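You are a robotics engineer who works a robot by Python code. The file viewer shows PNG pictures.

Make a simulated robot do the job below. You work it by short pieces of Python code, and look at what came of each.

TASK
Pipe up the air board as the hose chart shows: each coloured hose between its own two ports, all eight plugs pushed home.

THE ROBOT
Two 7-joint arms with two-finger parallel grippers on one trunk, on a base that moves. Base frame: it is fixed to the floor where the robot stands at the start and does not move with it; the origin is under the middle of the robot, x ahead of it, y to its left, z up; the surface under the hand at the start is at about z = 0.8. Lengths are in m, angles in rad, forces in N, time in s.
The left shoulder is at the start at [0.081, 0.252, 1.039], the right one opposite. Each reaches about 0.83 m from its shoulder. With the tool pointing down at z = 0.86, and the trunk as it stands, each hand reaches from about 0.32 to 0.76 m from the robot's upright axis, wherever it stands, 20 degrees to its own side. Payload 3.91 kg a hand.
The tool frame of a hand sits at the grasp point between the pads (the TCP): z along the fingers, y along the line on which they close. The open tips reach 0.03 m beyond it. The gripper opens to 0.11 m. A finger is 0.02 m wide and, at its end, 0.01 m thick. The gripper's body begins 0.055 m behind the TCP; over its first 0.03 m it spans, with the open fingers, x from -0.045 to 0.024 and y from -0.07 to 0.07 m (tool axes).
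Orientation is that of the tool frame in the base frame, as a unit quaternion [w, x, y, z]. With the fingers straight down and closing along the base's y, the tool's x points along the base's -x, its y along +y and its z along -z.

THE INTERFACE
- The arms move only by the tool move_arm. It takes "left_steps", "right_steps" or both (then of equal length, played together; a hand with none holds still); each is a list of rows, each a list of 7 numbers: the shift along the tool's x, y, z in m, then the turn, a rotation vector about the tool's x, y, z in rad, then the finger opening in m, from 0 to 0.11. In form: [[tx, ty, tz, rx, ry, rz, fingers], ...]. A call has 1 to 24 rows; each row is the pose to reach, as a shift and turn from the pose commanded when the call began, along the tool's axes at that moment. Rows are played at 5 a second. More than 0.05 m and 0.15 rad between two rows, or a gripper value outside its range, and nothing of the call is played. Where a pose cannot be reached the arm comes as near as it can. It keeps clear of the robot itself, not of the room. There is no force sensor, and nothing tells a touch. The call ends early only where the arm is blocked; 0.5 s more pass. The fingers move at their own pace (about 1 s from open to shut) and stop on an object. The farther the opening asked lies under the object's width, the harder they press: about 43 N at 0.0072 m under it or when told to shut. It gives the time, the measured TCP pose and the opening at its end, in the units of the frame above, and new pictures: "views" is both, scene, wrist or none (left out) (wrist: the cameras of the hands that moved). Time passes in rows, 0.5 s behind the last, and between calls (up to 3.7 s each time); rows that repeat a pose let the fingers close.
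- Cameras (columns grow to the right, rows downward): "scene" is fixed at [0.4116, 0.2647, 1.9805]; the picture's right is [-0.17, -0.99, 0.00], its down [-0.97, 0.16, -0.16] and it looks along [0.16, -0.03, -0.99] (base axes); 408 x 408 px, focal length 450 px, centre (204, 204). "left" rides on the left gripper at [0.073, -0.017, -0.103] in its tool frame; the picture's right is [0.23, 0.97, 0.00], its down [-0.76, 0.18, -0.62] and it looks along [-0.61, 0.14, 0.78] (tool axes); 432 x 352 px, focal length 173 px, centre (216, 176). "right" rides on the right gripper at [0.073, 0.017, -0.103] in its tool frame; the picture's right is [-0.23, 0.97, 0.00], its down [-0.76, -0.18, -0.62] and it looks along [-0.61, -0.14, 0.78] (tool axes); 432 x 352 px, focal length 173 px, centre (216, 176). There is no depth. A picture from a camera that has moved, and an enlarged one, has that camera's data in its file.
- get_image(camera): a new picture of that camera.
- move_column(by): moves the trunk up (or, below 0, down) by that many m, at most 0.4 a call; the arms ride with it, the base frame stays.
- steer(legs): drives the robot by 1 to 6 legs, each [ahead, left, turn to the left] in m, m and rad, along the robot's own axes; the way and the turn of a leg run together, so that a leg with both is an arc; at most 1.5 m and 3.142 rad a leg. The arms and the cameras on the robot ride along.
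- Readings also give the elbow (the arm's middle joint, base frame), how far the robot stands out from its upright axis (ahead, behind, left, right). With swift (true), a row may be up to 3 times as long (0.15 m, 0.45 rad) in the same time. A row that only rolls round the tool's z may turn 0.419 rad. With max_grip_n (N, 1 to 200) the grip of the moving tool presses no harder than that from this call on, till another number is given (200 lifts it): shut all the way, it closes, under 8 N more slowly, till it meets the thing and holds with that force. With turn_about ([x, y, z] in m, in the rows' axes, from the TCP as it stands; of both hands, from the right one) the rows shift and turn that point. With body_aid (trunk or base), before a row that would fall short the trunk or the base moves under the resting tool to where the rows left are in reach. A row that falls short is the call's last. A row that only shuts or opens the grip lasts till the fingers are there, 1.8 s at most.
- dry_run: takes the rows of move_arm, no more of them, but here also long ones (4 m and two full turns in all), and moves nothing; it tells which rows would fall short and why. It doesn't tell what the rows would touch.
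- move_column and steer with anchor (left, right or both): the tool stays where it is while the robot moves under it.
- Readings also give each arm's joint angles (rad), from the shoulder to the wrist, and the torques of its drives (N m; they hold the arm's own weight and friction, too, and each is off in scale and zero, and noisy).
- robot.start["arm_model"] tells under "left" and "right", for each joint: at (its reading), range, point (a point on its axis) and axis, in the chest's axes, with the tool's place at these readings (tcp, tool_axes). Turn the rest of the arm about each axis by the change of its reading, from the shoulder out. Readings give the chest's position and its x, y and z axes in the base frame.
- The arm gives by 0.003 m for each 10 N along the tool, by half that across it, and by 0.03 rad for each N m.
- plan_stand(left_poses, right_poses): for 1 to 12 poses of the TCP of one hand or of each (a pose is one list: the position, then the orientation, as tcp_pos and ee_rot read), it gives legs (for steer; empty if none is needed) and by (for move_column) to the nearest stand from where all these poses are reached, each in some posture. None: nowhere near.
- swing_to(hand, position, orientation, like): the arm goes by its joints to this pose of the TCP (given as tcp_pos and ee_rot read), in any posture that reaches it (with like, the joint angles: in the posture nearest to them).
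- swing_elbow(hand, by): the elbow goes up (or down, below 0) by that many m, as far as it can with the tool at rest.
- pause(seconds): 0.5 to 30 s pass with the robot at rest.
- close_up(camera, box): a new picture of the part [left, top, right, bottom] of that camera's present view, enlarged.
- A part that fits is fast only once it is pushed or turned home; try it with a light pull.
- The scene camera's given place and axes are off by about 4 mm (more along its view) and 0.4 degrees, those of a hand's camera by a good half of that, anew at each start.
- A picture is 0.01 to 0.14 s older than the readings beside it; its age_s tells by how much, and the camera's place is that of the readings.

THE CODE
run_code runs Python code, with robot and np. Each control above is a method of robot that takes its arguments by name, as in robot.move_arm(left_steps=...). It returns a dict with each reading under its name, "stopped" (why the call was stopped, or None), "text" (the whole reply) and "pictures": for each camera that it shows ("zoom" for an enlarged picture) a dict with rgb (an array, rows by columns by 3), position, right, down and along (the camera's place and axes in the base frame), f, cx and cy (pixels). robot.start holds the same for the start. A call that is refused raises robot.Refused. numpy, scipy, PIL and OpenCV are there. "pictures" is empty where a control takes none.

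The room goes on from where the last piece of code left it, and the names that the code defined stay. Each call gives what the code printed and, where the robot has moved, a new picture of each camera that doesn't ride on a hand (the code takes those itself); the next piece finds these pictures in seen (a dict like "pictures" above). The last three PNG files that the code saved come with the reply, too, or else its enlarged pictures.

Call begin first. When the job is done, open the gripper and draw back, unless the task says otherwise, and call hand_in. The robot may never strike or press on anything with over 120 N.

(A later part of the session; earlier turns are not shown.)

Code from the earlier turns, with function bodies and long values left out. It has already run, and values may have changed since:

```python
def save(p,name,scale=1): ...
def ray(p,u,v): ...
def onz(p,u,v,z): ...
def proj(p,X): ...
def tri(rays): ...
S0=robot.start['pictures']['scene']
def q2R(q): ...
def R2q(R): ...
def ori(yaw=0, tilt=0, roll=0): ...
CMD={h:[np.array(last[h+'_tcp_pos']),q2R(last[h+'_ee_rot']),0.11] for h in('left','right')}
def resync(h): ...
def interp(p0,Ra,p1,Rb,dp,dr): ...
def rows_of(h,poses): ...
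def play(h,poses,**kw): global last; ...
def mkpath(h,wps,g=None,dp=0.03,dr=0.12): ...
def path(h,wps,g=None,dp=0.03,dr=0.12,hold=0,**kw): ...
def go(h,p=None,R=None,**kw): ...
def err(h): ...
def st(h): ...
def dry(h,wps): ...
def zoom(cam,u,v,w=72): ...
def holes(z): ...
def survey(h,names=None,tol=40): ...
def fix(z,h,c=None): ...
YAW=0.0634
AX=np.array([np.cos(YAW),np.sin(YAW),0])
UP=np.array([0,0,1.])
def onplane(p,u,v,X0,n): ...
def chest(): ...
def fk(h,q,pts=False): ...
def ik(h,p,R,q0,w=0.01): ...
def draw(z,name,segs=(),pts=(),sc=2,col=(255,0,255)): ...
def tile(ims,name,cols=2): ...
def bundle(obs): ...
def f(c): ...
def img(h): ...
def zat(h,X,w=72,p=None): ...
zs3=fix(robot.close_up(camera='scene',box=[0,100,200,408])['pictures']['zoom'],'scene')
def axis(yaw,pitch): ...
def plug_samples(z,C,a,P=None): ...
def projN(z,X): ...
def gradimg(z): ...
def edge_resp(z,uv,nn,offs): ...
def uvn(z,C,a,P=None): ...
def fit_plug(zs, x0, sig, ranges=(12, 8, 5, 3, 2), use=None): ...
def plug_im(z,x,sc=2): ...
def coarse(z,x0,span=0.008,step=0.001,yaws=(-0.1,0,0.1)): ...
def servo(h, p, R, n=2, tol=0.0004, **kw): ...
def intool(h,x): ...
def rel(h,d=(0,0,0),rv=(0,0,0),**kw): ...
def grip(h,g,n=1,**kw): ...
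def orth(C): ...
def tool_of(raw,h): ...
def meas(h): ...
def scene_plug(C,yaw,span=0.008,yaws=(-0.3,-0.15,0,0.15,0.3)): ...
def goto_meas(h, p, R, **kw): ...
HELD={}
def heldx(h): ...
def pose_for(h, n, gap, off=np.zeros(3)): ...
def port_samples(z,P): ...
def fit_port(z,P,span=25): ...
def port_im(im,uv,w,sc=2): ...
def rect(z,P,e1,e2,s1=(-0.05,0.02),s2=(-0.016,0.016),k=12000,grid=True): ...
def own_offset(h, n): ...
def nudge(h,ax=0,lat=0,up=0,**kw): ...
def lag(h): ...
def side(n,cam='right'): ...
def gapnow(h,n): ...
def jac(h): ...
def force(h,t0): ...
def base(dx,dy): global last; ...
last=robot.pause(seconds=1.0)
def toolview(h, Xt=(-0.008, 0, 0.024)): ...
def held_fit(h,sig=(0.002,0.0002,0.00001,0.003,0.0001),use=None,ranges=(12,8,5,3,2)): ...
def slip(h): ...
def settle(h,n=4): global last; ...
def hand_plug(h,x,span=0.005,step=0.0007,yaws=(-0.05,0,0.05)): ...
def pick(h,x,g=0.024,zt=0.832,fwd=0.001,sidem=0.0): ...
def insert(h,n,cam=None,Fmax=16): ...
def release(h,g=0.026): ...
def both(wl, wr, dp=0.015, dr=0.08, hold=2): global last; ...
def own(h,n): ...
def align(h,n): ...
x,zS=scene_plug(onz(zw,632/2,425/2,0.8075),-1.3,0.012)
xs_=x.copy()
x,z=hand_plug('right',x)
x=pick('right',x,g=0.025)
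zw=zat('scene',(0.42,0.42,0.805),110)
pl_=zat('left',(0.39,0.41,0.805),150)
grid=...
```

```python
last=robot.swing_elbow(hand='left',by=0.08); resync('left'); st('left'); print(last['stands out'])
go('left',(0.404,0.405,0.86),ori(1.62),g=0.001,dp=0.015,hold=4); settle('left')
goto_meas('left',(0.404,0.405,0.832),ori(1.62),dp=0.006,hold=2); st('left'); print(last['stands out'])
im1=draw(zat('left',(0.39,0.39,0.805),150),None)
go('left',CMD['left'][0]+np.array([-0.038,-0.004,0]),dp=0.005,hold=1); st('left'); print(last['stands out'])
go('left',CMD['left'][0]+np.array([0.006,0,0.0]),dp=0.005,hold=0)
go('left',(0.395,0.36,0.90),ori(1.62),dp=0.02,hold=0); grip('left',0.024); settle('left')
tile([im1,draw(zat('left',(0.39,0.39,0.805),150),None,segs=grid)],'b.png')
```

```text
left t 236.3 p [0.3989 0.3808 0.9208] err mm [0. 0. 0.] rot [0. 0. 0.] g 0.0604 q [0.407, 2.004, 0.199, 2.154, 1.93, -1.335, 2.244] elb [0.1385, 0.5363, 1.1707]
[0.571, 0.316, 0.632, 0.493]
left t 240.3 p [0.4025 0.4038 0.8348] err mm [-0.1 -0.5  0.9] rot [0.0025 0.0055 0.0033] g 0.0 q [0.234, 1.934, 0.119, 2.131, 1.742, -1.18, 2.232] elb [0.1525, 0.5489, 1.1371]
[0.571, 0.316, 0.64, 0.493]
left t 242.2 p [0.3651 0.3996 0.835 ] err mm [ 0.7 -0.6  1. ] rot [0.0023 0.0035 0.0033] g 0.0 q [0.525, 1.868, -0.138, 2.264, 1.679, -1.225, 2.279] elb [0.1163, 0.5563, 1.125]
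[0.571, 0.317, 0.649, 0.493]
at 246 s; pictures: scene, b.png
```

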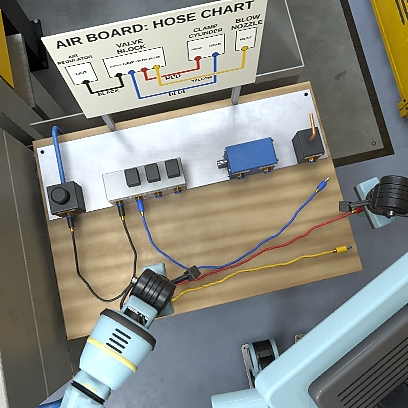

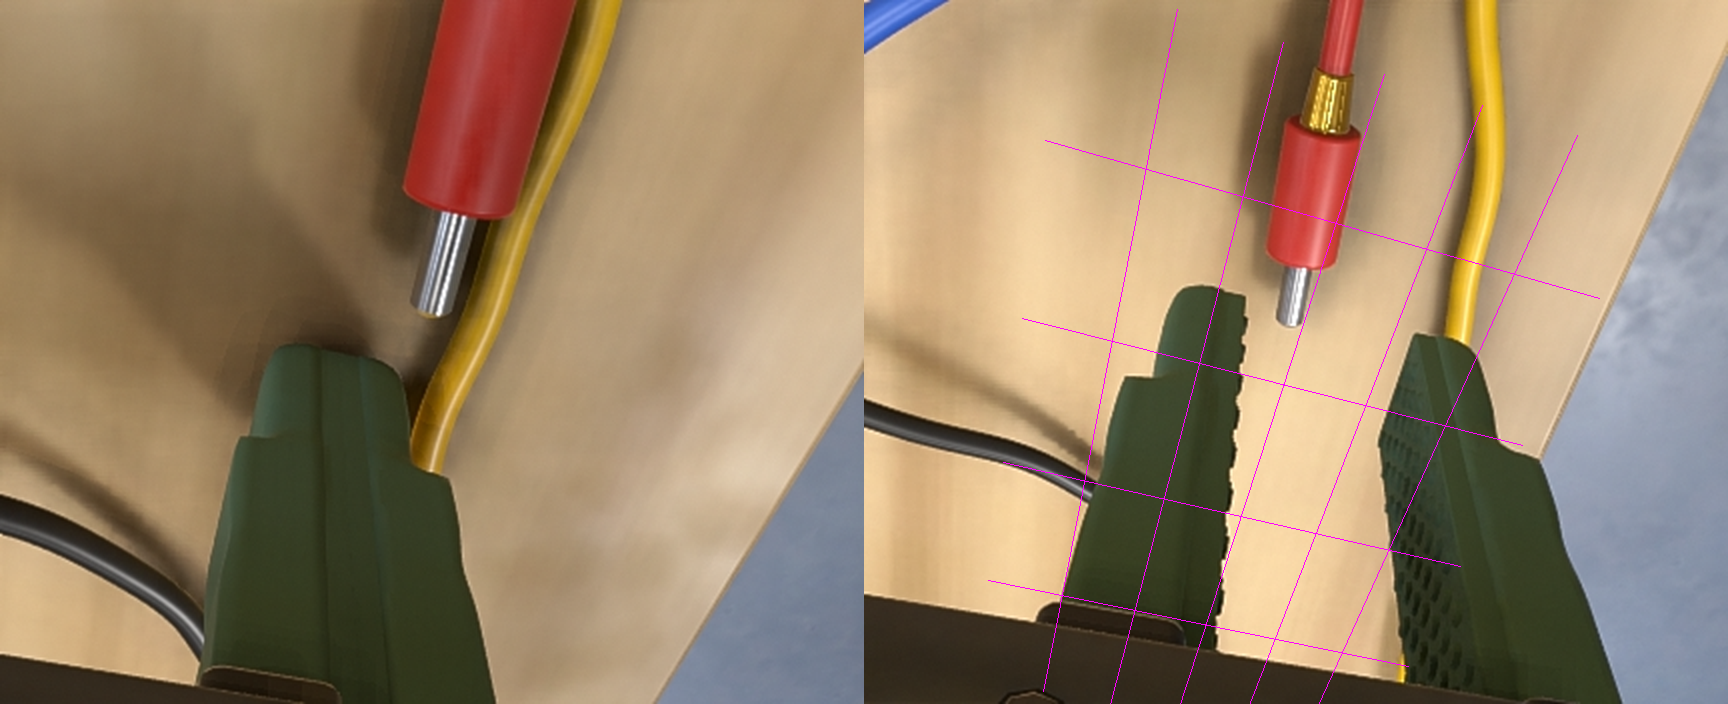

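```python
x,z=hand_plug('left',[0.395,0.357,0.8075,1.66,0],0.005,0.0007,(-0.08,0,0.08)); print(x); plug_im(z,x).save('b.png')
x=pick('left',x,g=0.024)
```

```text
[ 0.3972  0.3541  0.8075  1.6859 -0.007 ]
mid [0.3963 0.3549 0.8075 1.6871 0.0073] (array([ 0.0002, -0.0004,  0.0382]), array([-1.    ,  0.0044, -0.0057]))
low [0.396  0.3553 0.8075 1.6852 0.0059] [-0.0009  0.      0.0243] [-1.     -0.0052 -0.0032] [0.396  0.3544 0.8318]
width 0.0134
held (array([-0.0007, -0.0002,  0.0242]), array([-1.    , -0.0072, -0.0035]))
at 250 s; pictures: scene, b.png, a.png
```

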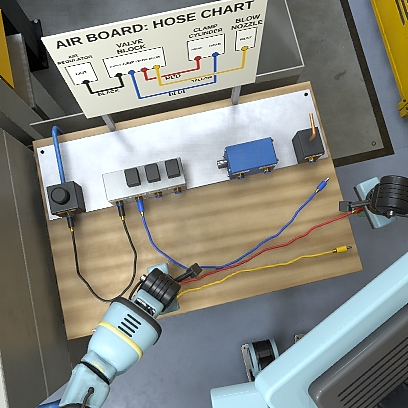

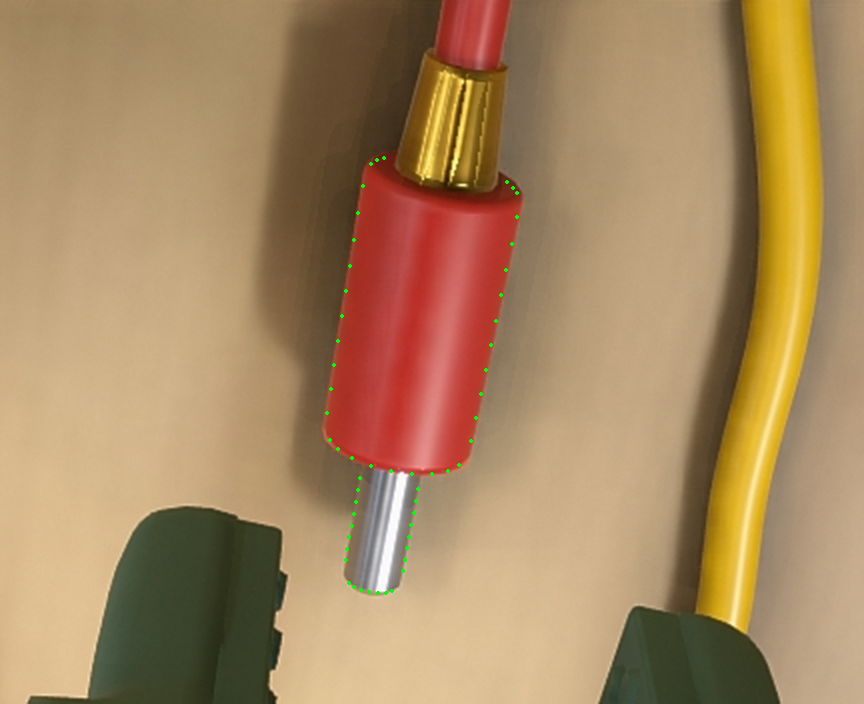

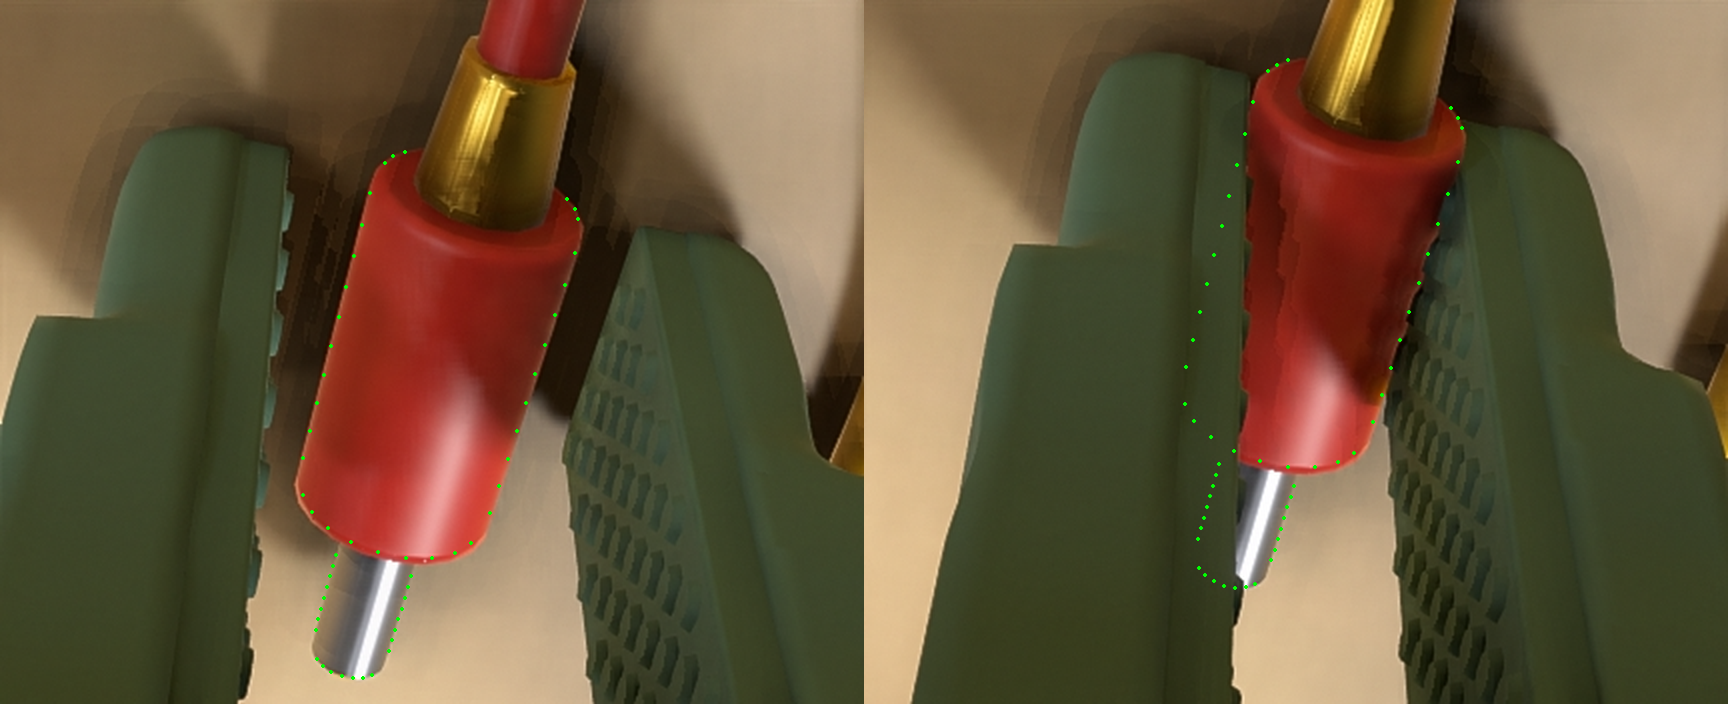

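```python
p,R=pose_for('left','OPEN',0.015)
wl=[((0.398,0.34,0.88),ori(1.68)),((0.40,0.335,0.94),ori(1.68)),((0.52,0.33,0.94),ori(1.1)),((0.555,0.333,0.89),R),(p,R)]
wr=[((0.51,-0.165,0.885),ori(-1.35)),((0.51,-0.15,0.94),ori(-1.35)),((0.56,-0.09,0.94),ori(-0.95)),((0.575,0.01,0.90),ori(-0.25)),((0.58,0.02,0.89),ori(-0.2))]
dry('left',wl); dry('right',wr)
ok=both(wl,wr); st('left'); st('right')
r,im=held_fit('left',(0.002,0.0002,0.0003,0.003,0.02)); print(r); HELD['left']=r
save(zat('scene',(0.52,0.24,0.81),300),'c.png',2)
if ok: m=align('left','OPEN')
```

```text
every row is in reach
every row is in reach
left t 257.7 p [0.5775 0.3336 0.8731] err mm [ 0.2 -0.7 -0.8] rot [0.0014 0.0037 0.004 ] g 0.0134 q [-0.41, 2.377, 0.749, 1.511, 2.025, -1.232, 0.567] elb [0.3069, 0.4534, 1.1562]
right t 257.7 p [0.5801 0.0193 0.8894] err mm [ 0.1 -0.7 -0.6] rot [-0.003 -0.004 -0.001] g 0.0133 q [2.309, 0.005, -1.672, 1.103, -1.398, 1.548, -1.854] elb [0.4097, -0.2407, 1.0814]
(array([-0.0009, -0.0002,  0.0239]), array([-0.9999, -0.0061, -0.0115]))
OPEN pose [-14.8  -0.6  -0.4] pic [-14.8   1.3  -0.9] use [-14.8   1.3  -0.7] pts 15 yaw,pitch err [-0.001  0.004]
OPEN pose [-6.  -0.8 -1.2] pic [-6.   0.5 -2.3] use [-6.   0.5 -1.8] pts 21 yaw,pitch err [0.    0.006]
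OPEN pose [-5.  -2.   0.5] pic [-5.  -0.3  1.1] use [-5.  -0.3  0.8] pts 21 yaw,pitch err [-0.005  0.003]
at 261 s; pictures: scene, c.png, a.png
```

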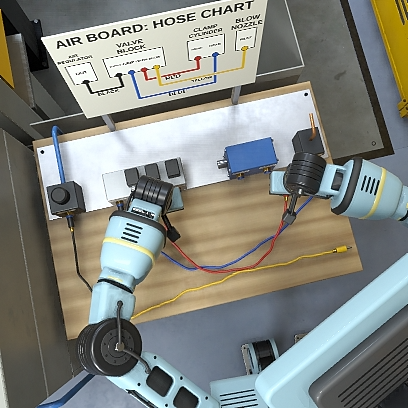

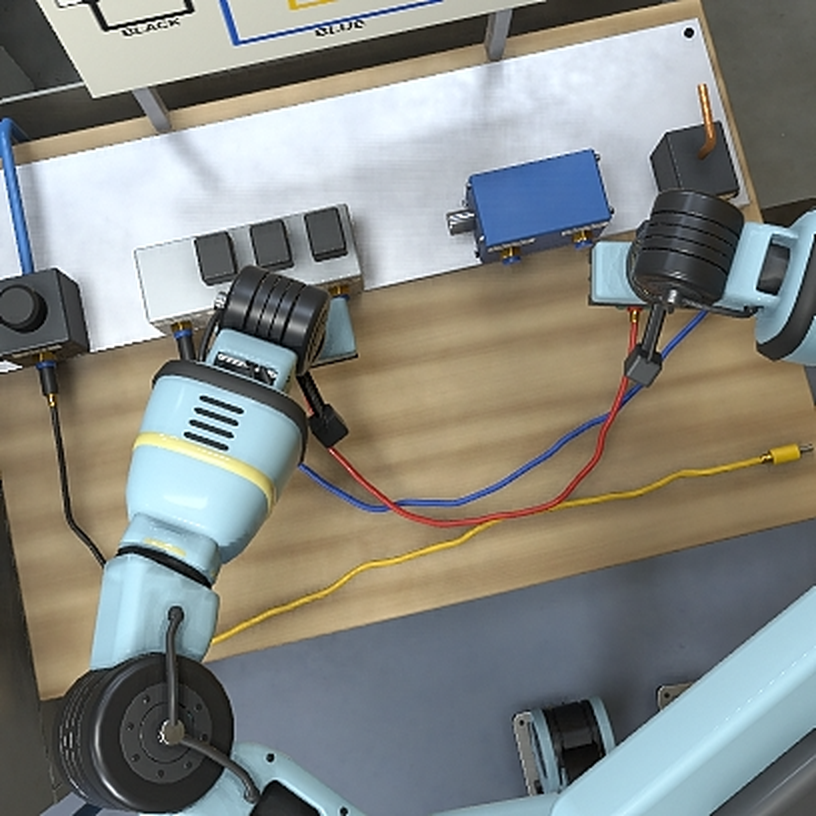

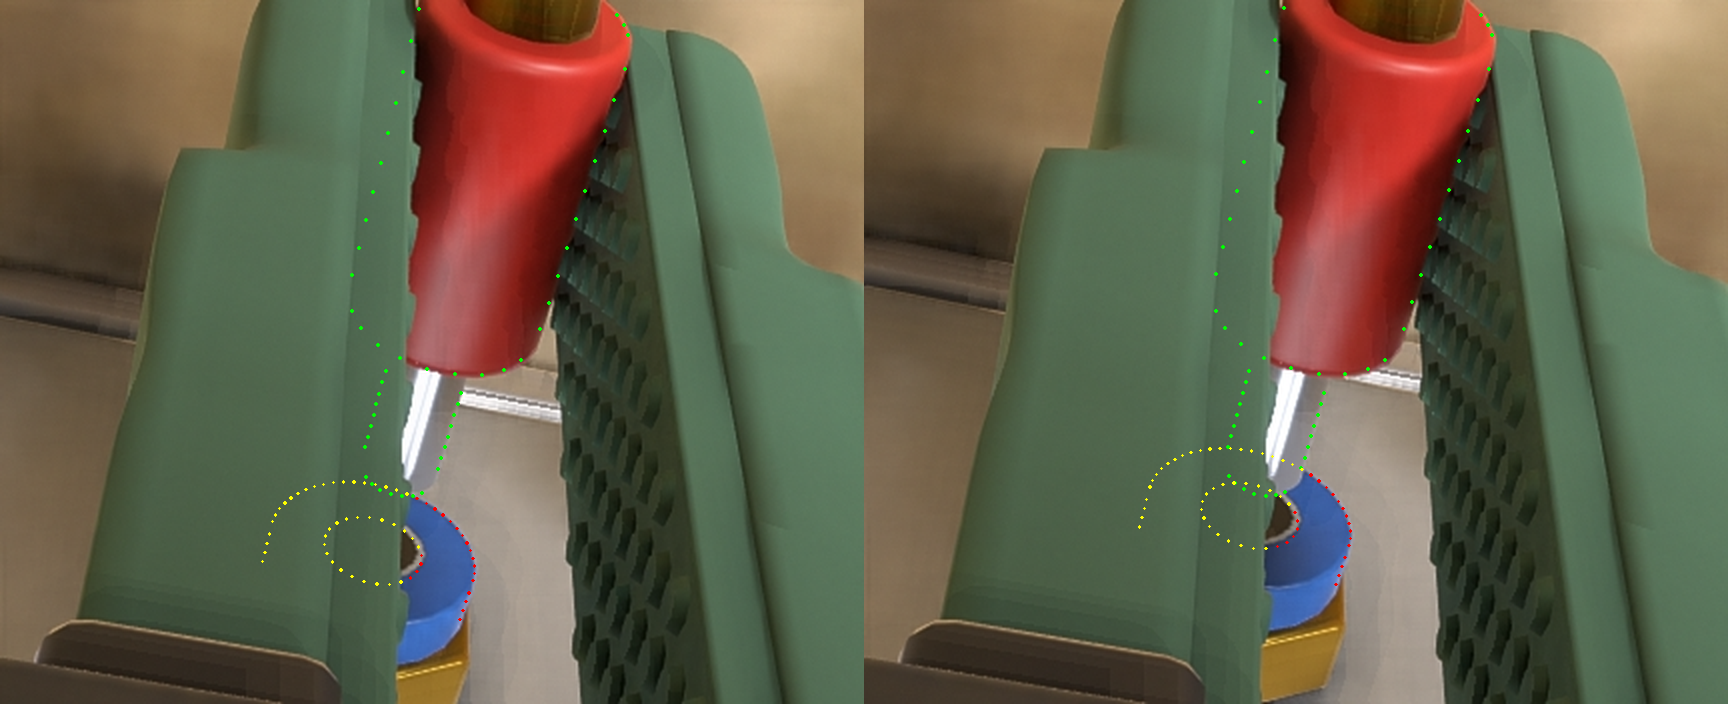

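```python
nudge('left',0.0015,0.0002,-0.0004,hold=2); settle('left'); m,im=own('left','OPEN')
if np.abs(m[1:]).max()<0.001:
    good=insert('left','OPEN'); print(good)
else: im.save('a.png')
```

```text
OPEN pose [-3.5 -0.5  0.2] pic [-3.5 -0.4  0.3] use [-3.5 -0.4  0.2] pts 22 yaw,pitch err [-0.003  0.005]
0 lag [-1.   1.5 -1.4] depth [ 2.8 -0.   0.4] F [3.7 0.6 0.8] slip [-0.  0. -0.]
1 lag [-0.3  0.6 -1. ] depth [ 7.5 -0.9  0.7] F [4.6 0.2 0.3] slip [-0.  0. -0.]
2 lag [-1.6  1.  -1.2] depth [10.2 -0.5  0.5] F [6.1 1.3 1. ] slip [-0.1  0.  -0. ]
3 lag [-3.5  0.1 -1.1] depth [11.1 -1.5  0.5] F [12.7  0.3 -0.6] slip [-0.  0. -0.]
4 lag [-3.9  1.  -1.4] depth [13.7 -0.6  0.1] F [11.   0.9 -0.1] slip [-0.1  0.  -0. ]
5 lag [-4.9 -0.1 -1.8] depth [15.7 -1.7 -0.3] F [12.3  2.3  1.4] slip [-0.1  0.  -0. ]
6 lag [-8.   1.2 -1.2] depth [15.3 -0.3  0. ] F [21.7  0.5  0.5] slip [-0.1  0.  -0. ]
pull: lag [ 2.3 -0.2 -2.3] depth [15.3 -1.8 -0.3] F [-3.4  2.   1.3] slip [-0.1  0.  -0. ]
rest: lag [-1.2  0.9 -1.5] depth [15.1 -0.6  0.3] F [3.2 0.3 1.8]
True
at 271 s; pictures: scene, a.png
```

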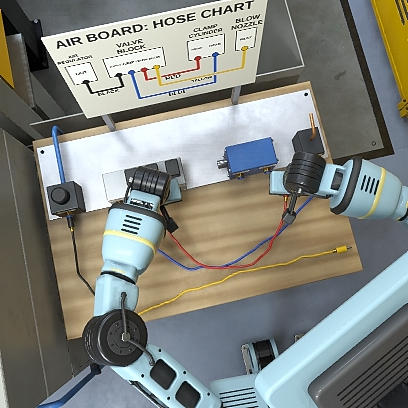

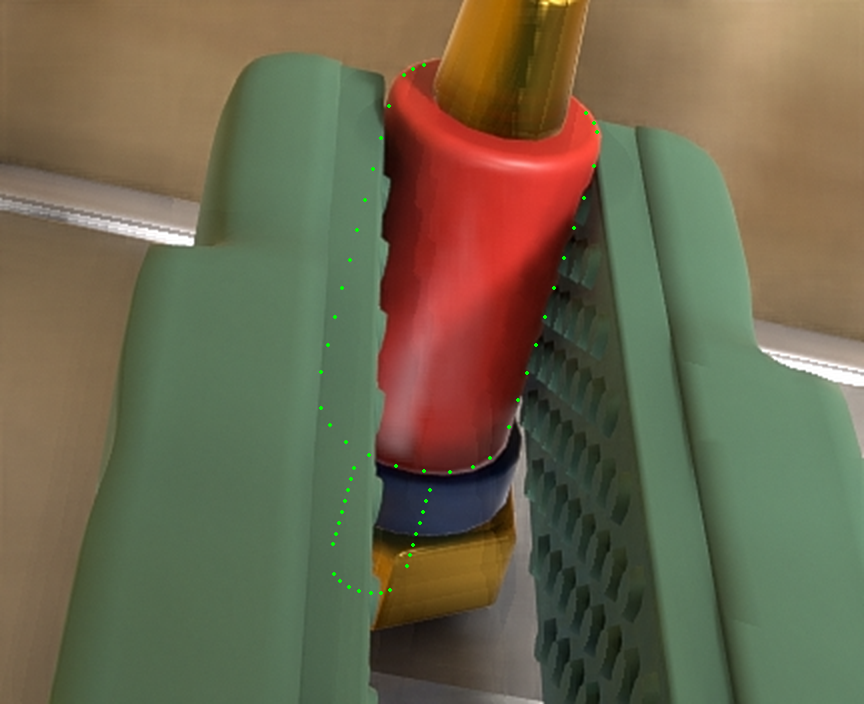

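```python
release('left',0.024)
go('left',(0.52,0.25,0.99),ori(-0.3),hold=1); print(last['stands out'],last['left_elbow'])
go('right',(0.56,0.03,0.89),ori(-0.1),hold=1)
last=robot.steer(legs=[[0.05,0.07,0.0]],anchor='right'); print(last['stopped'],last['robot x, y, heading'],last['stands out'],last['left_elbow'])
last=robot.pause(seconds=0.6); resync('left'); resync('right'); st('left'); st('right')
r,im=held_fit('right',(0.002,0.0002,0.0003,0.003,0.02)); print(r); HELD['right']=r; im.save('a.png')
p,R=pose_for('right','FRONT',0.015); dry('right',[(p,R),(p+AX*0.045,R)])
dry('left',[((0.59,0.33,0.975),ori(-1.3,0.75))])
```

```text
[0.631, 0.317, 0.539, 0.308] [0.2797, 0.4421, 1.2024]
None [0.047, 0.0581, -0.006] [0.575, 0.317, 0.539, 0.376] [0.336, 0.5154, 1.2014]
left t 279.4 p [0.5723 0.3186 0.9891] err mm [0. 0. 0.] rot [0. 0. 0.] g 0.0243 q [-0.202, 2.402, 0.935, 1.712, 2.105, -1.456, 0.463] elb [0.336, 0.5154, 1.2014]
right t 279.4 p [0.5599 0.0299 0.8896] err mm [0. 0. 0.] rot [0. 0. 0.] g 0.0133 q [2.368, 0.276, -1.681, 1.606, -1.375, 1.513, -1.724] elb [0.4554, -0.2576, 1.0942]
(array([-0.0004, -0.0001,  0.025 ]), array([-0.9999,  0.0022,  0.0162]))
every row is in reach
every row is in reach
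at 279 s; pictures: scene, a.png
```

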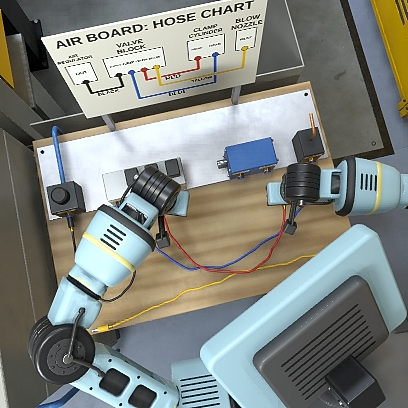

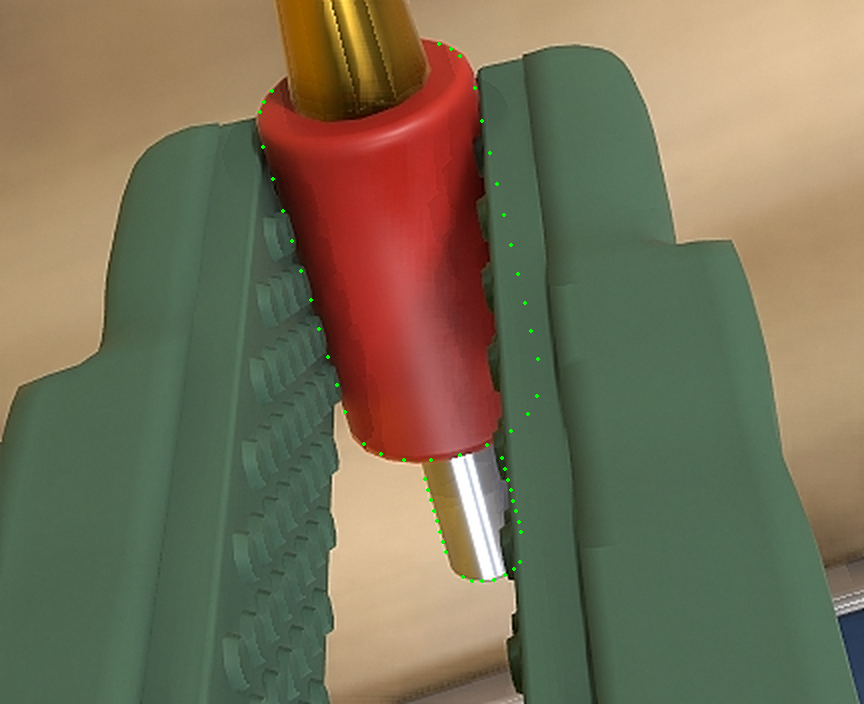

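```python
sc=img('scene'); Y=onz(sc,98,328,0.8075); print(Y)
zw=zat('scene',Y+np.array([0.02,-0.05,0]),110); save(zw,'c.png',2)
```

```text
[0.3247 0.5383 0.8075]
at 279 s; pictures: c.png
```

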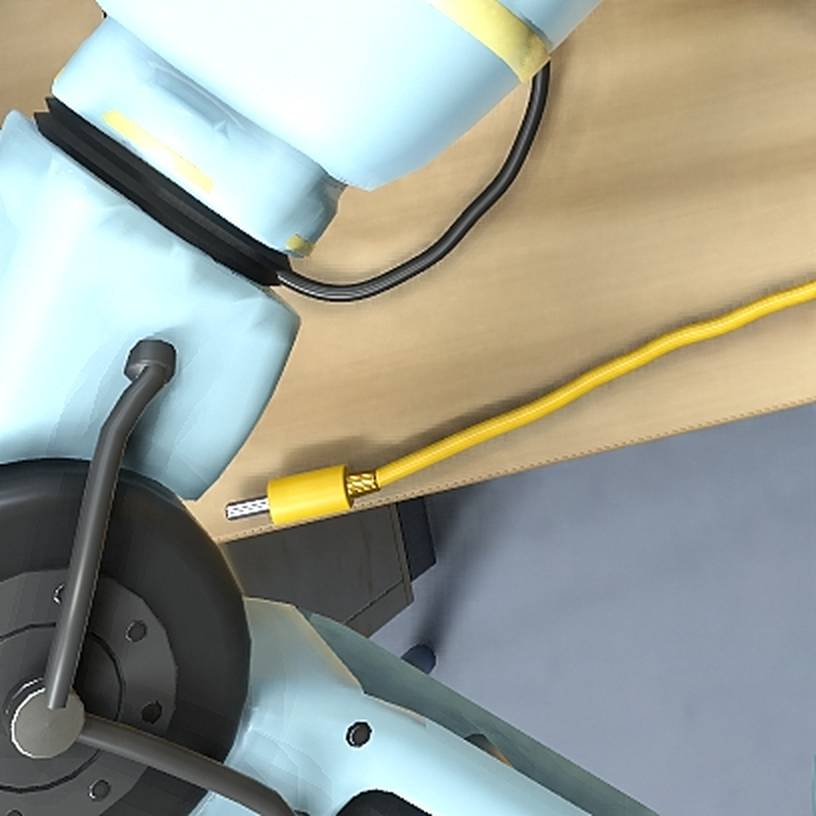

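```python
go('left',(0.585,0.34,0.975),ori(-1.3,0.75),g=0.004,hold=1); st('left'); print(last['stands out'])
p,R=pose_for('right','FRONT',0.012)
path('right',[((0.595,0.035,0.885),ori(-0.05)),(p,R)],dp=0.01,hold=3); st('right')
m=align('right','FRONT')
side('FRONT','left').save('b.png')
save(zat('scene',(0.5,0.24,0.81),300),'c.png',2)
```

```text
STOPPED stopped in row 12 (left hand): the arm was blocked; the commanded pose is now the measured one
left t 282.5 p [0.5854 0.3284 0.9791] err mm [0. 0. 0.] rot [0. 0. 0.] g 0.0044 q [-0.405, 2.005, 1.14, 1.792, 2.231, -1.086, -0.642] elb [0.2801, 0.5974, 1.1067]
[0.582, 0.318, 0.612, 0.381]
STOPPED stopped in row 1 (left hand): the arm was blocked; the commanded pose is now the measured one
right t 283.1 p [0.5597 0.0252 0.8924] err mm [0. 0. 0.] rot [0. 0. 0.] g 0.0133 q [2.368, 0.276, -1.681, 1.606, -1.375, 1.513, -1.724] elb [0.4517, -0.262, 1.0912]
FRONT pose [-53.  -97.9  17.3] pic [-53.  -93.7  14.5] use [-53.  -93.7  15.9] pts 2 yaw,pitch err [-0.169 -0.017]
Traceback (most recent call last):
  File "code60", line 5, in <module>
    m=align('right','FRONT')
  File "code49", line 13, in align
    assert np.abs(m[1:]).max()<0.006
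           ^^^^^^^^^^^^^^^^^^^^^^^^^
AssertionError
at 284 s; pictures: scene, 1007_zoom.png, 1010_zoom.png
```

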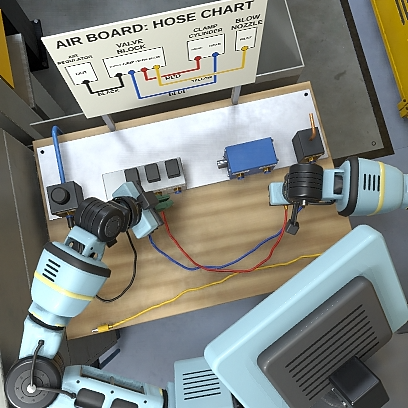

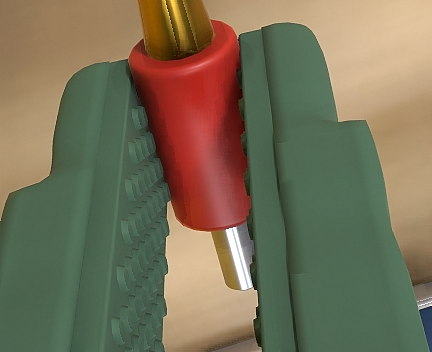

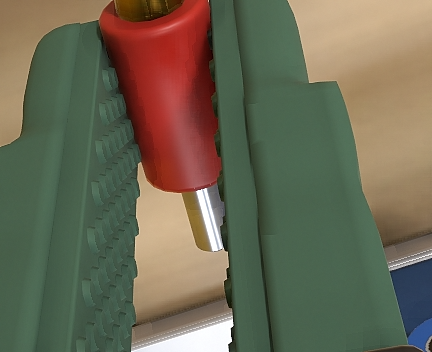

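```python
print('torques in contact',last['left_joint torques'],last['robot x, y, heading'],last['chest position'])
ok=go('left',(0.575,0.30,0.99),ori(-0.6,0.2),dp=0.02,dr=0.1,hold=2); st('left'); print(ok,last['stands out'],last['left_joint torques'],last['robot x, y, heading'],last['chest position'])
st('right')
save(zat('scene',(0.5,0.45,0.81),300),'c.png',2)
```

```text
torques in contact [10.35, 5.85, 10.56, -1.24, 0.52, 0.31, -0.03] [0.0528, 0.0493, -0.002] [0.1149, 0.0504, 1.0417]
STOPPED stopped in row 2 (left hand): the arm was blocked; the commanded pose is now the measured one
left t 284.3 p [0.5865 0.325  0.9791] err mm [0. 0. 0.] rot [0. 0. 0.] g 0.0044 q [-0.396, 2.012, 1.133, 1.803, 2.215, -1.08, -0.613] elb [0.2813, 0.5964, 1.1119]
False [0.581, 0.318, 0.612, 0.38] [11.74, 7.23, 10.47, -1.14, 0.5, 0.32, -0.01] [0.0528, 0.0492, -0.002] [0.1153, 0.0509, 1.0415]
right t 284.3 p [0.5599 0.0253 0.8922] err mm [ 0.2  0.1 -0.2] rot [-0.0006  0.0006 -0.0003] g 0.0133 q [2.368, 0.276, -1.679, 1.606, -1.375, 1.513, -1.724] elb [0.4517, -0.262, 1.0912]
at 284 s; pictures: scene, c.png
```

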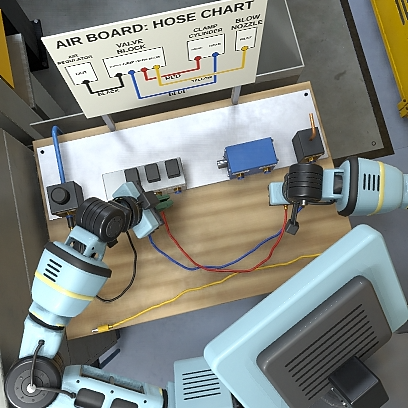

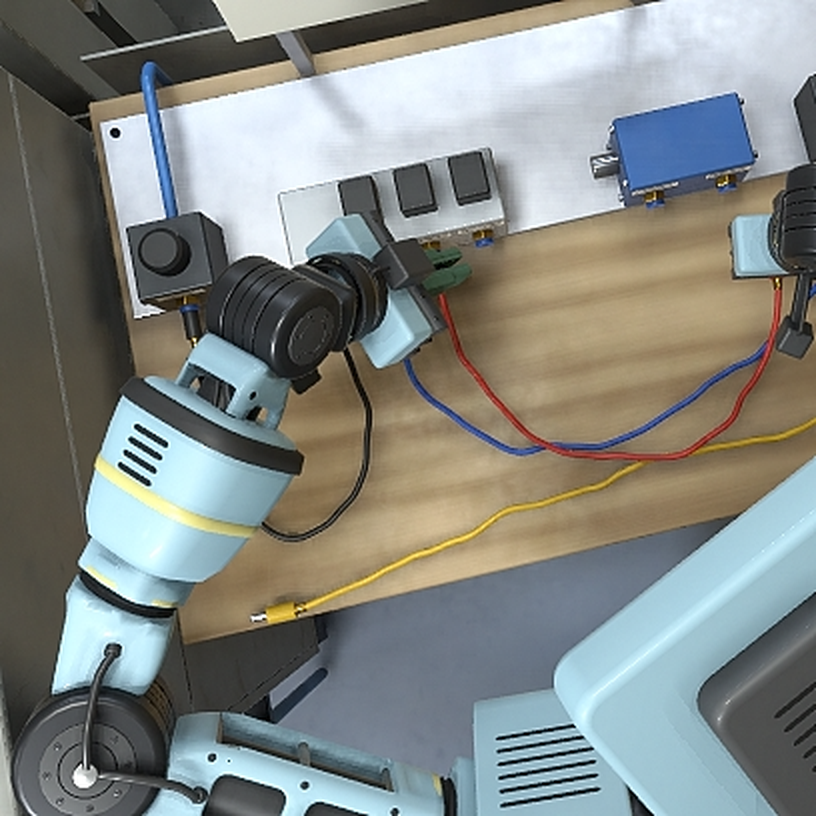

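```python
last=robot.steer(legs=[[0.0,-0.04,0.0]],anchor='right'); print(last['stopped'],last['robot x, y, heading'],last['stands out'],last['left_elbow'],last['left_joint torques'])
last=robot.pause(seconds=0.6); resync('left'); resync('right'); st('left'); st('right'); print(last['left_joint torques'])
```

```text
None [0.0536, 0.0128, -0.005] [0.582, 0.317, 0.615, 0.338] [0.2799, 0.5534, 1.1079] [10.72, 7.06, 10.63, -1.83, 0.5, 0.33, -0.03]
left t 286.2 p [0.5875 0.289  0.9782] err mm [0. 0. 0.] rot [0. 0. 0.] g 0.0044 q [-0.394, 2.012, 1.131, 1.801, 2.215, -1.082, -0.613] elb [0.2813, 0.5559, 1.1091]
right t 286.2 p [0.561  0.0281 0.8902] err mm [0. 0. 0.] rot [0. 0. 0.] g 0.0133 q [2.358, 0.162, -1.669, 1.508, -1.375, 1.518, -1.709] elb [0.4613, -0.2626, 1.0916]
[10.44, 6.92, 10.61, -1.83, 0.5, 0.31, -0.02]
at 286 s; pictures: scene
```

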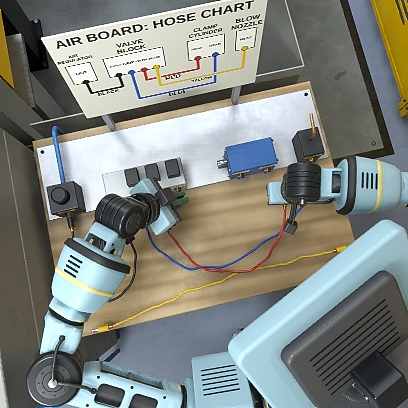

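```python
ok=go('left',(0.565,0.25,1.0),ori(0.0),dp=0.02,dr=0.1,hold=2); st('left'); print(ok,last['stands out'])
zs4=fix(robot.close_up(camera='scene',box=[0,100,200,408])['pictures']['zoom'],'scene')
tile([draw(zs3,None),draw(zs4,None)],'c.png')
p,R=pose_for('right','FRONT',0.015); dry('right',[(p,R),(p+AX*0.045,R)])
```

```text
left t 289.6 p [0.564  0.2499 1.0016] err mm [-1.  -0.1  1.6] rot [ 0.0049 -0.0026 -0.0058] g 0.0044 q [-0.173, 2.45, 0.951, 1.74, 2.14, -1.449, 0.82] elb [0.3357, 0.4583, 1.2108]
True [0.564, 0.317, 0.525, 0.338]
right hand would fall short: row 2 (row 2: the arm would meet the robot's body; short by 0.019 m and 0.0 rad; no clear posture reaches the last pose from here; it does with the base 0.1 m ahead and 0.0 to the left; it does with the tool turned by [0.262, 0.017, 0.0] rad about the base axes; with body_aid the robot looks for a place from which the rows are in reach)
at 290 s; pictures: scene, c.png
```

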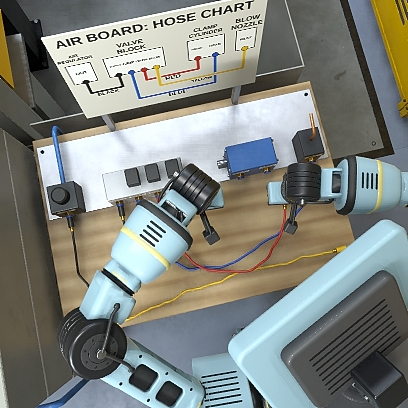

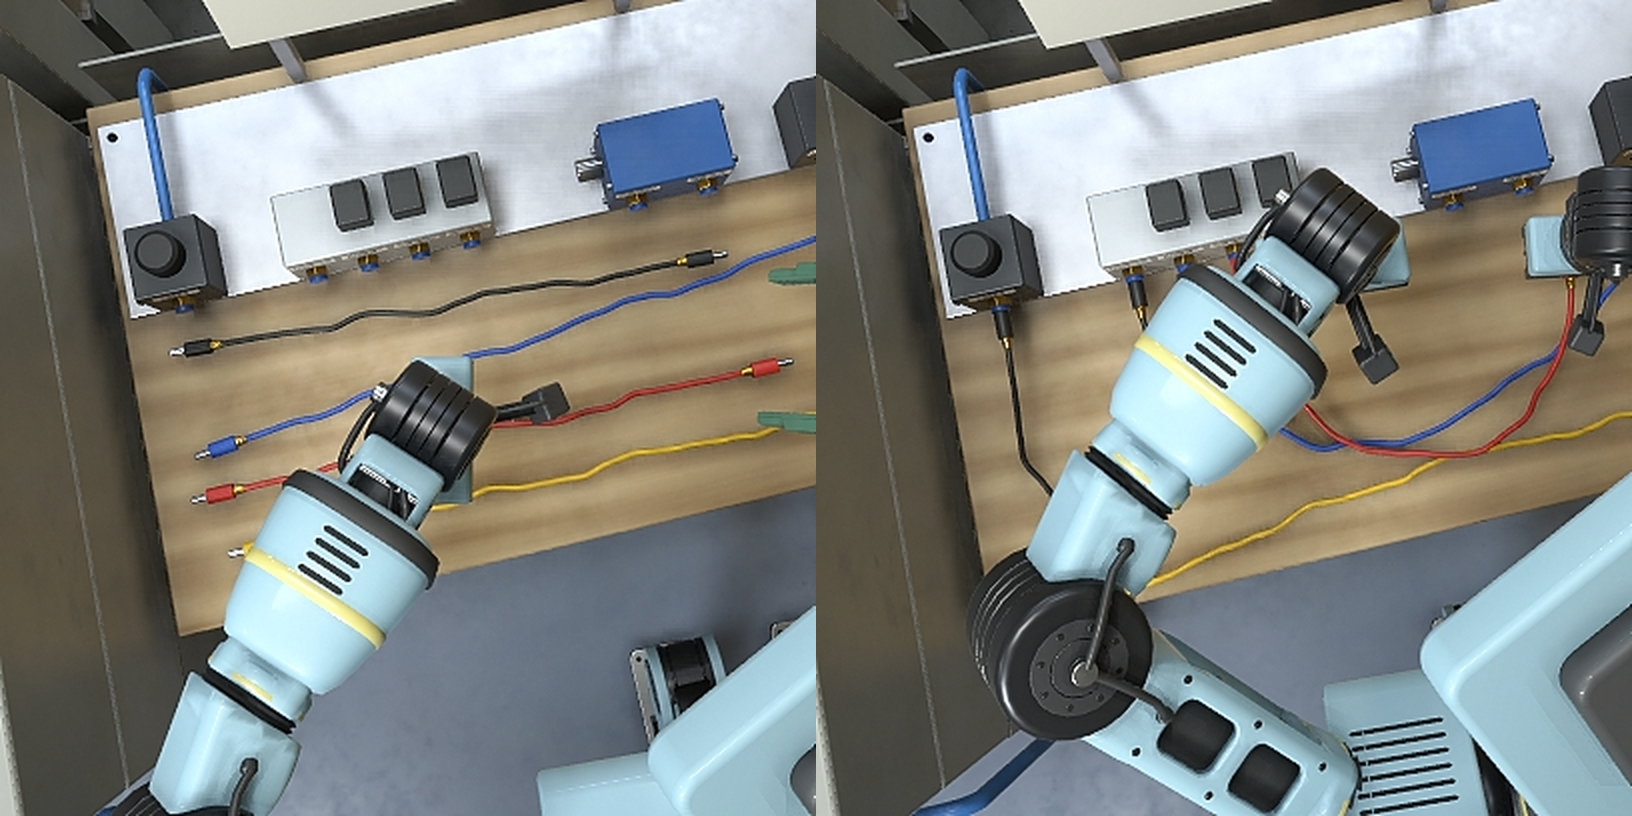

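```python
last=robot.steer(legs=[[0.0,0.045,0.0]],anchor='right'); print(last['stopped'],last['robot x, y, heading'],last['stands out'],last['left_elbow'])
last=robot.pause(seconds=0.6); resync('left'); resync('right')
r,im=held_fit('right',(0.002,0.0002,0.0003,0.003,0.02)); print(r); HELD['right']=r
p,R=pose_for('right','FRONT',0.012); dry('right',[(p,R),(p+AX*0.042,R)])
ok=path('right',[((0.595,0.035,0.885),ori(-0.05)),(p,R)],dp=0.01,hold=3); st('right')
if ok: m=align('right','FRONT')
save(zat('scene',(0.5,0.24,0.81),300),'c.png',2)
```

```text
None [0.0478, 0.0571, -0.005] [0.564, 0.317, 0.525, 0.382] [0.3373, 0.5021, 1.2136]
(array([-0.0003, -0.0001,  0.0248]), array([-0.9998,  0.0005,  0.0201]))
every row is in reach
right t 295.1 p [0.5951 0.1213 0.8768] err mm [1.3 0.7 2.4] rot [ 0.0045 -0.0048  0.0043] g 0.0133 q [2.306, -0.012, -1.655, 1.236, -1.433, 1.522, -1.972] elb [0.4599, -0.1603, 1.0722]
FRONT pose [-10.5   0.7   2.5] pic [-10.5   0.1   1.8] use [-10.5   0.1   2.2] pts 22 yaw,pitch err [0.002 0.005]
FRONT pose [-7.3 -1.5  0.6] pic [-7.3 -0.2  1.2] use [-7.3 -0.2  0.9] pts 12 yaw,pitch err [-0.001  0.006]
FRONT pose [-3.2 -0.1  0.1] pic [-3.2 -0.4 -0.1] use [-3.2 -0.4  0. ] pts 11 yaw,pitch err [-0.001  0.003]
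at 298 s; pictures: scene, a.png, c.png
```

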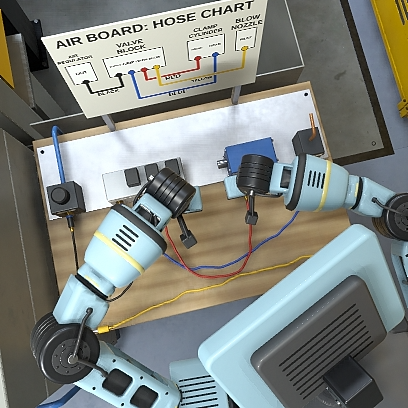

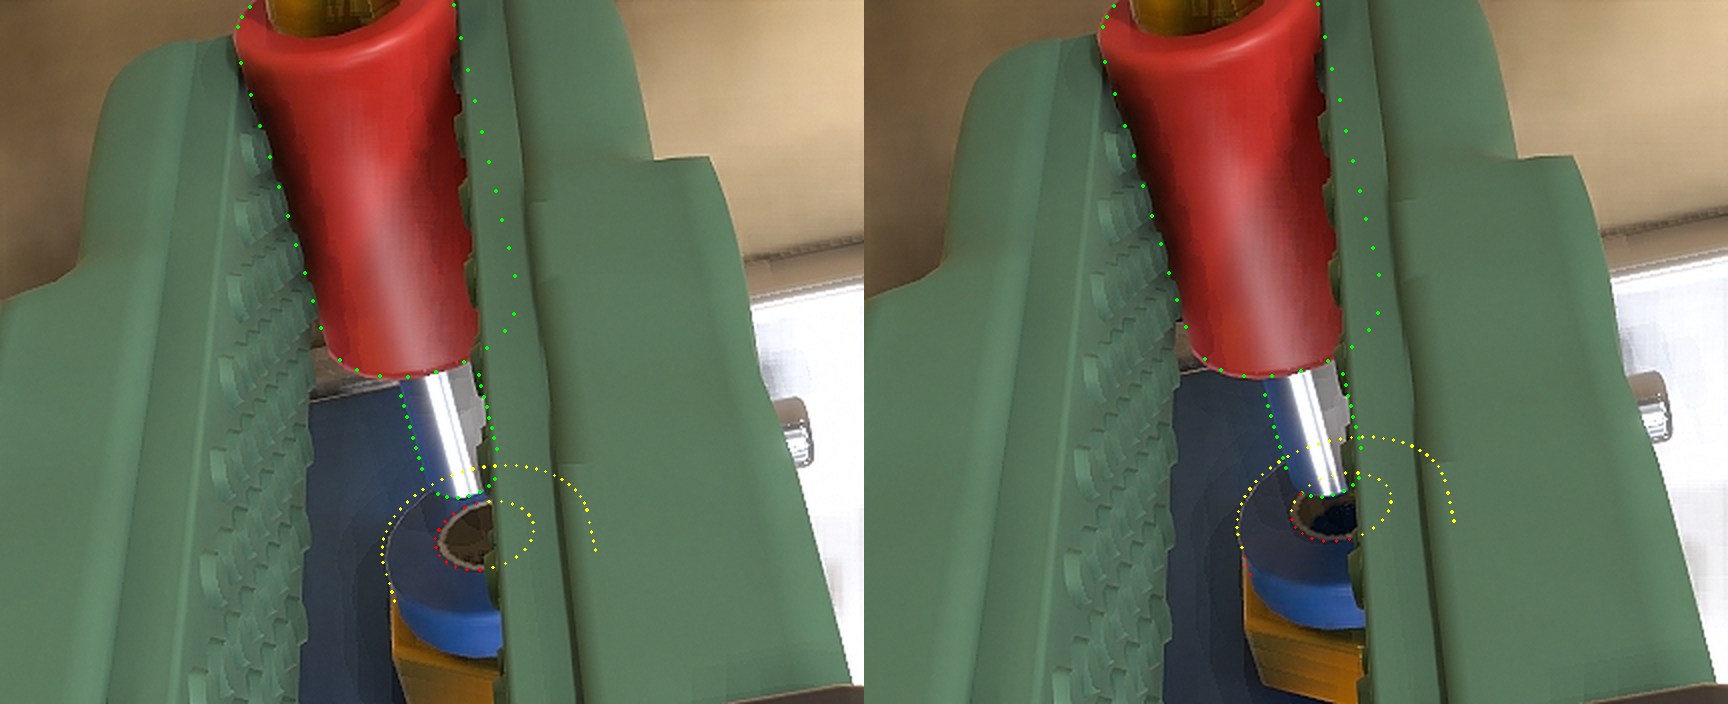

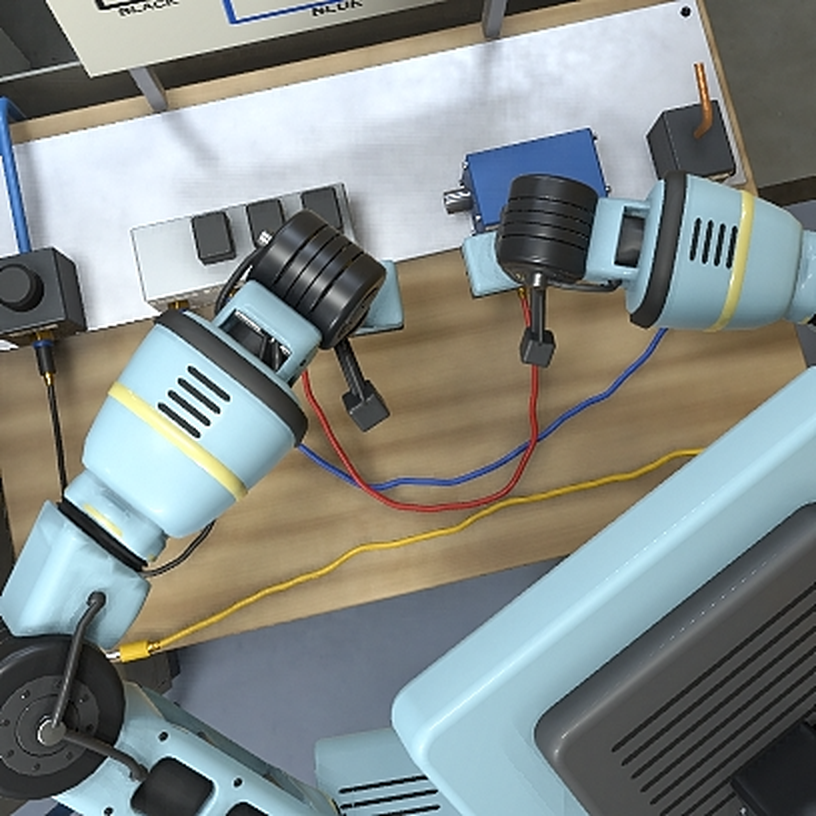

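```python
nudge('right',0,0.0003,0,hold=0)
good=insert('right','FRONT'); print(good)
zw2=zat('scene',Y+np.array([0.02,-0.05,0]),110); save(zw2,'c.png',2)
```

```text
0 lag [-2.7 -0.5  2.8] depth [-0.5 -0.1 -0.2] F [ 7.4  2.4 -0.7] slip [-0. -0. -0.]
1 lag [ 0.6 -1.2  3.3] depth [ 7.  -0.8  0.5] F [ 2.4  0.6 -2.4] slip [-0. -0. -0.]
2 lag [-1.6  0.9  2.2] depth [ 8.6  1.4 -0.8] F [ 7.3  1.8 -2.1] slip [-0. -0. -0.]
3 lag [-3.8 -0.7  3.7] depth [ 9.4 -0.2  0.7] F [10.4  1.9 -3.5] slip [-0.1 -0.  -0. ]
4 lag [-1.5 -1.2  2.8] depth [14.8 -0.7 -0.2] F [ 9.6  3.1 -3.8] slip [-0.1 -0.  -0. ]
5 lag [-4.8 -0.3  4.5] depth [14.3  0.   1.3] F [13.1  5.2 -3.9] slip [-0.1 -0.  -0. ]
6 lag [-7.6 -0.4  2.5] depth [14.3 -0.1 -0.9] F [20.9  7.  -3.8] slip [-0.1 -0.  -0. ]
pull: lag [ 2.2 -1.   2.7] depth [14.1 -0.7  0. ] F [-4.   1.5 -2.7] slip [-0.1 -0.  -0. ]
rest: lag [ 0.8 -0.3  2.9] depth [16.1  0.   0.1] F [ 4.1  3.7 -5.3]
True
at 308 s; pictures: scene, a.png, c.png
```

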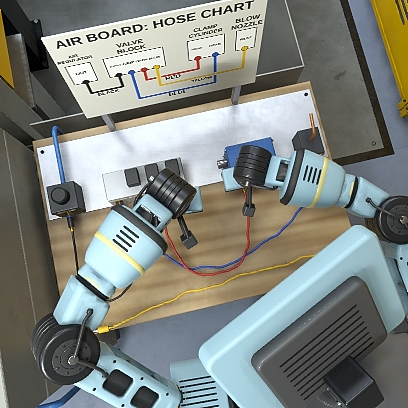

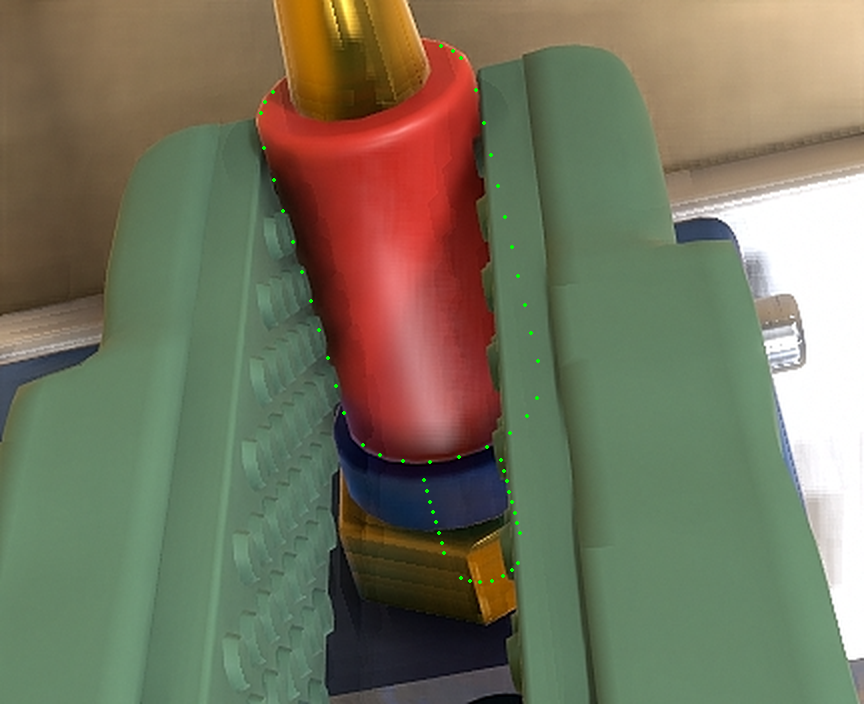

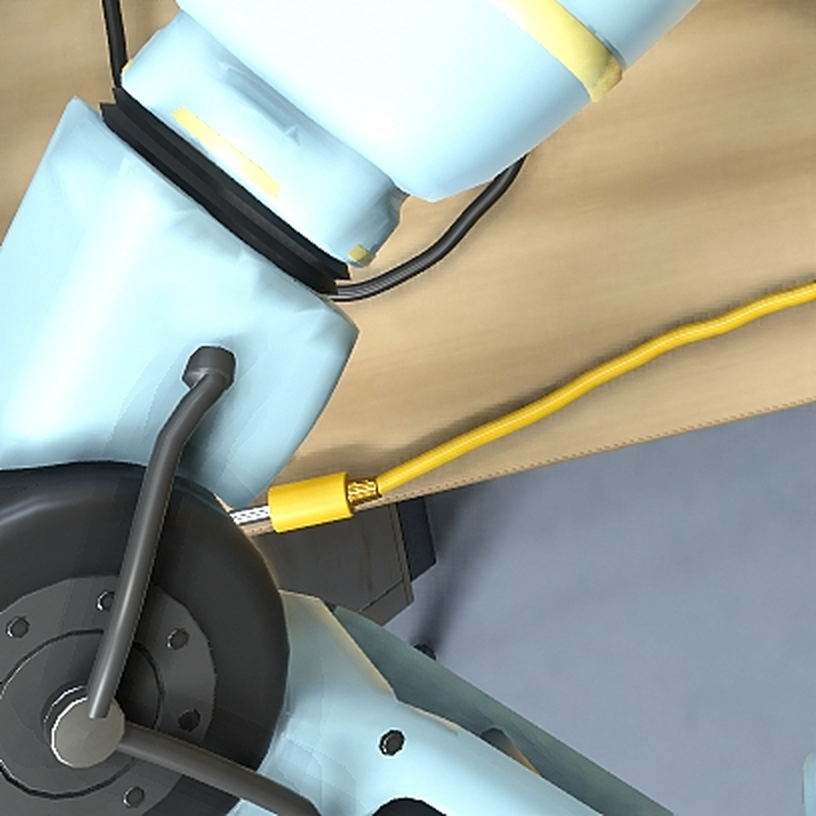

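```python
Yr=onz(fix(S0,'scene'),342,249.5,0.8075); print(Yr)
grip('right',0.025)
p0=CMD['right'][0]
wp=[(p0+np.array([-0.003,0,0.02]),CMD['right'][1]),(p0+np.array([-0.02,-0.01,0.07]),CMD['right'][1]),((Yr[0],Yr[1],0.89),ori(-1.58))]
dry('right',wp+[((Yr[0],Yr[1],0.832),ori(-1.58)),((0.45,-0.29,0.845),ori(-1.45))])
ok=path('right',wp,dp=0.035,dr=0.14,hold=2); st('right')
x,z=hand_plug('right',[*Yr,-1.58,0],0.008,0.0008,(-0.1,0,0.1)); print(x); plug_im(z,x).save('b.png')
zw2=zat('scene',Y+np.array([0.02,-0.05,0]),110); save(zw2,'c.png',2)
```

```text
[ 0.419  -0.1085  0.8075]
every row is in reach
right t 311.9 p [ 0.4207 -0.1085  0.8885] err mm [ 1.7  0.1 -1.5] rot [ 0.0039  0.0038 -0.0026] g 0.0253 q [2.522, 0.796, -1.77, 2.337, -1.347, 1.442, -0.063] elb [0.3689, -0.4118, 1.1135]
[ 0.417  -0.1046  0.8078 -1.5106 -0.0247]
at 312 s; pictures: scene, b.png, c.png
```

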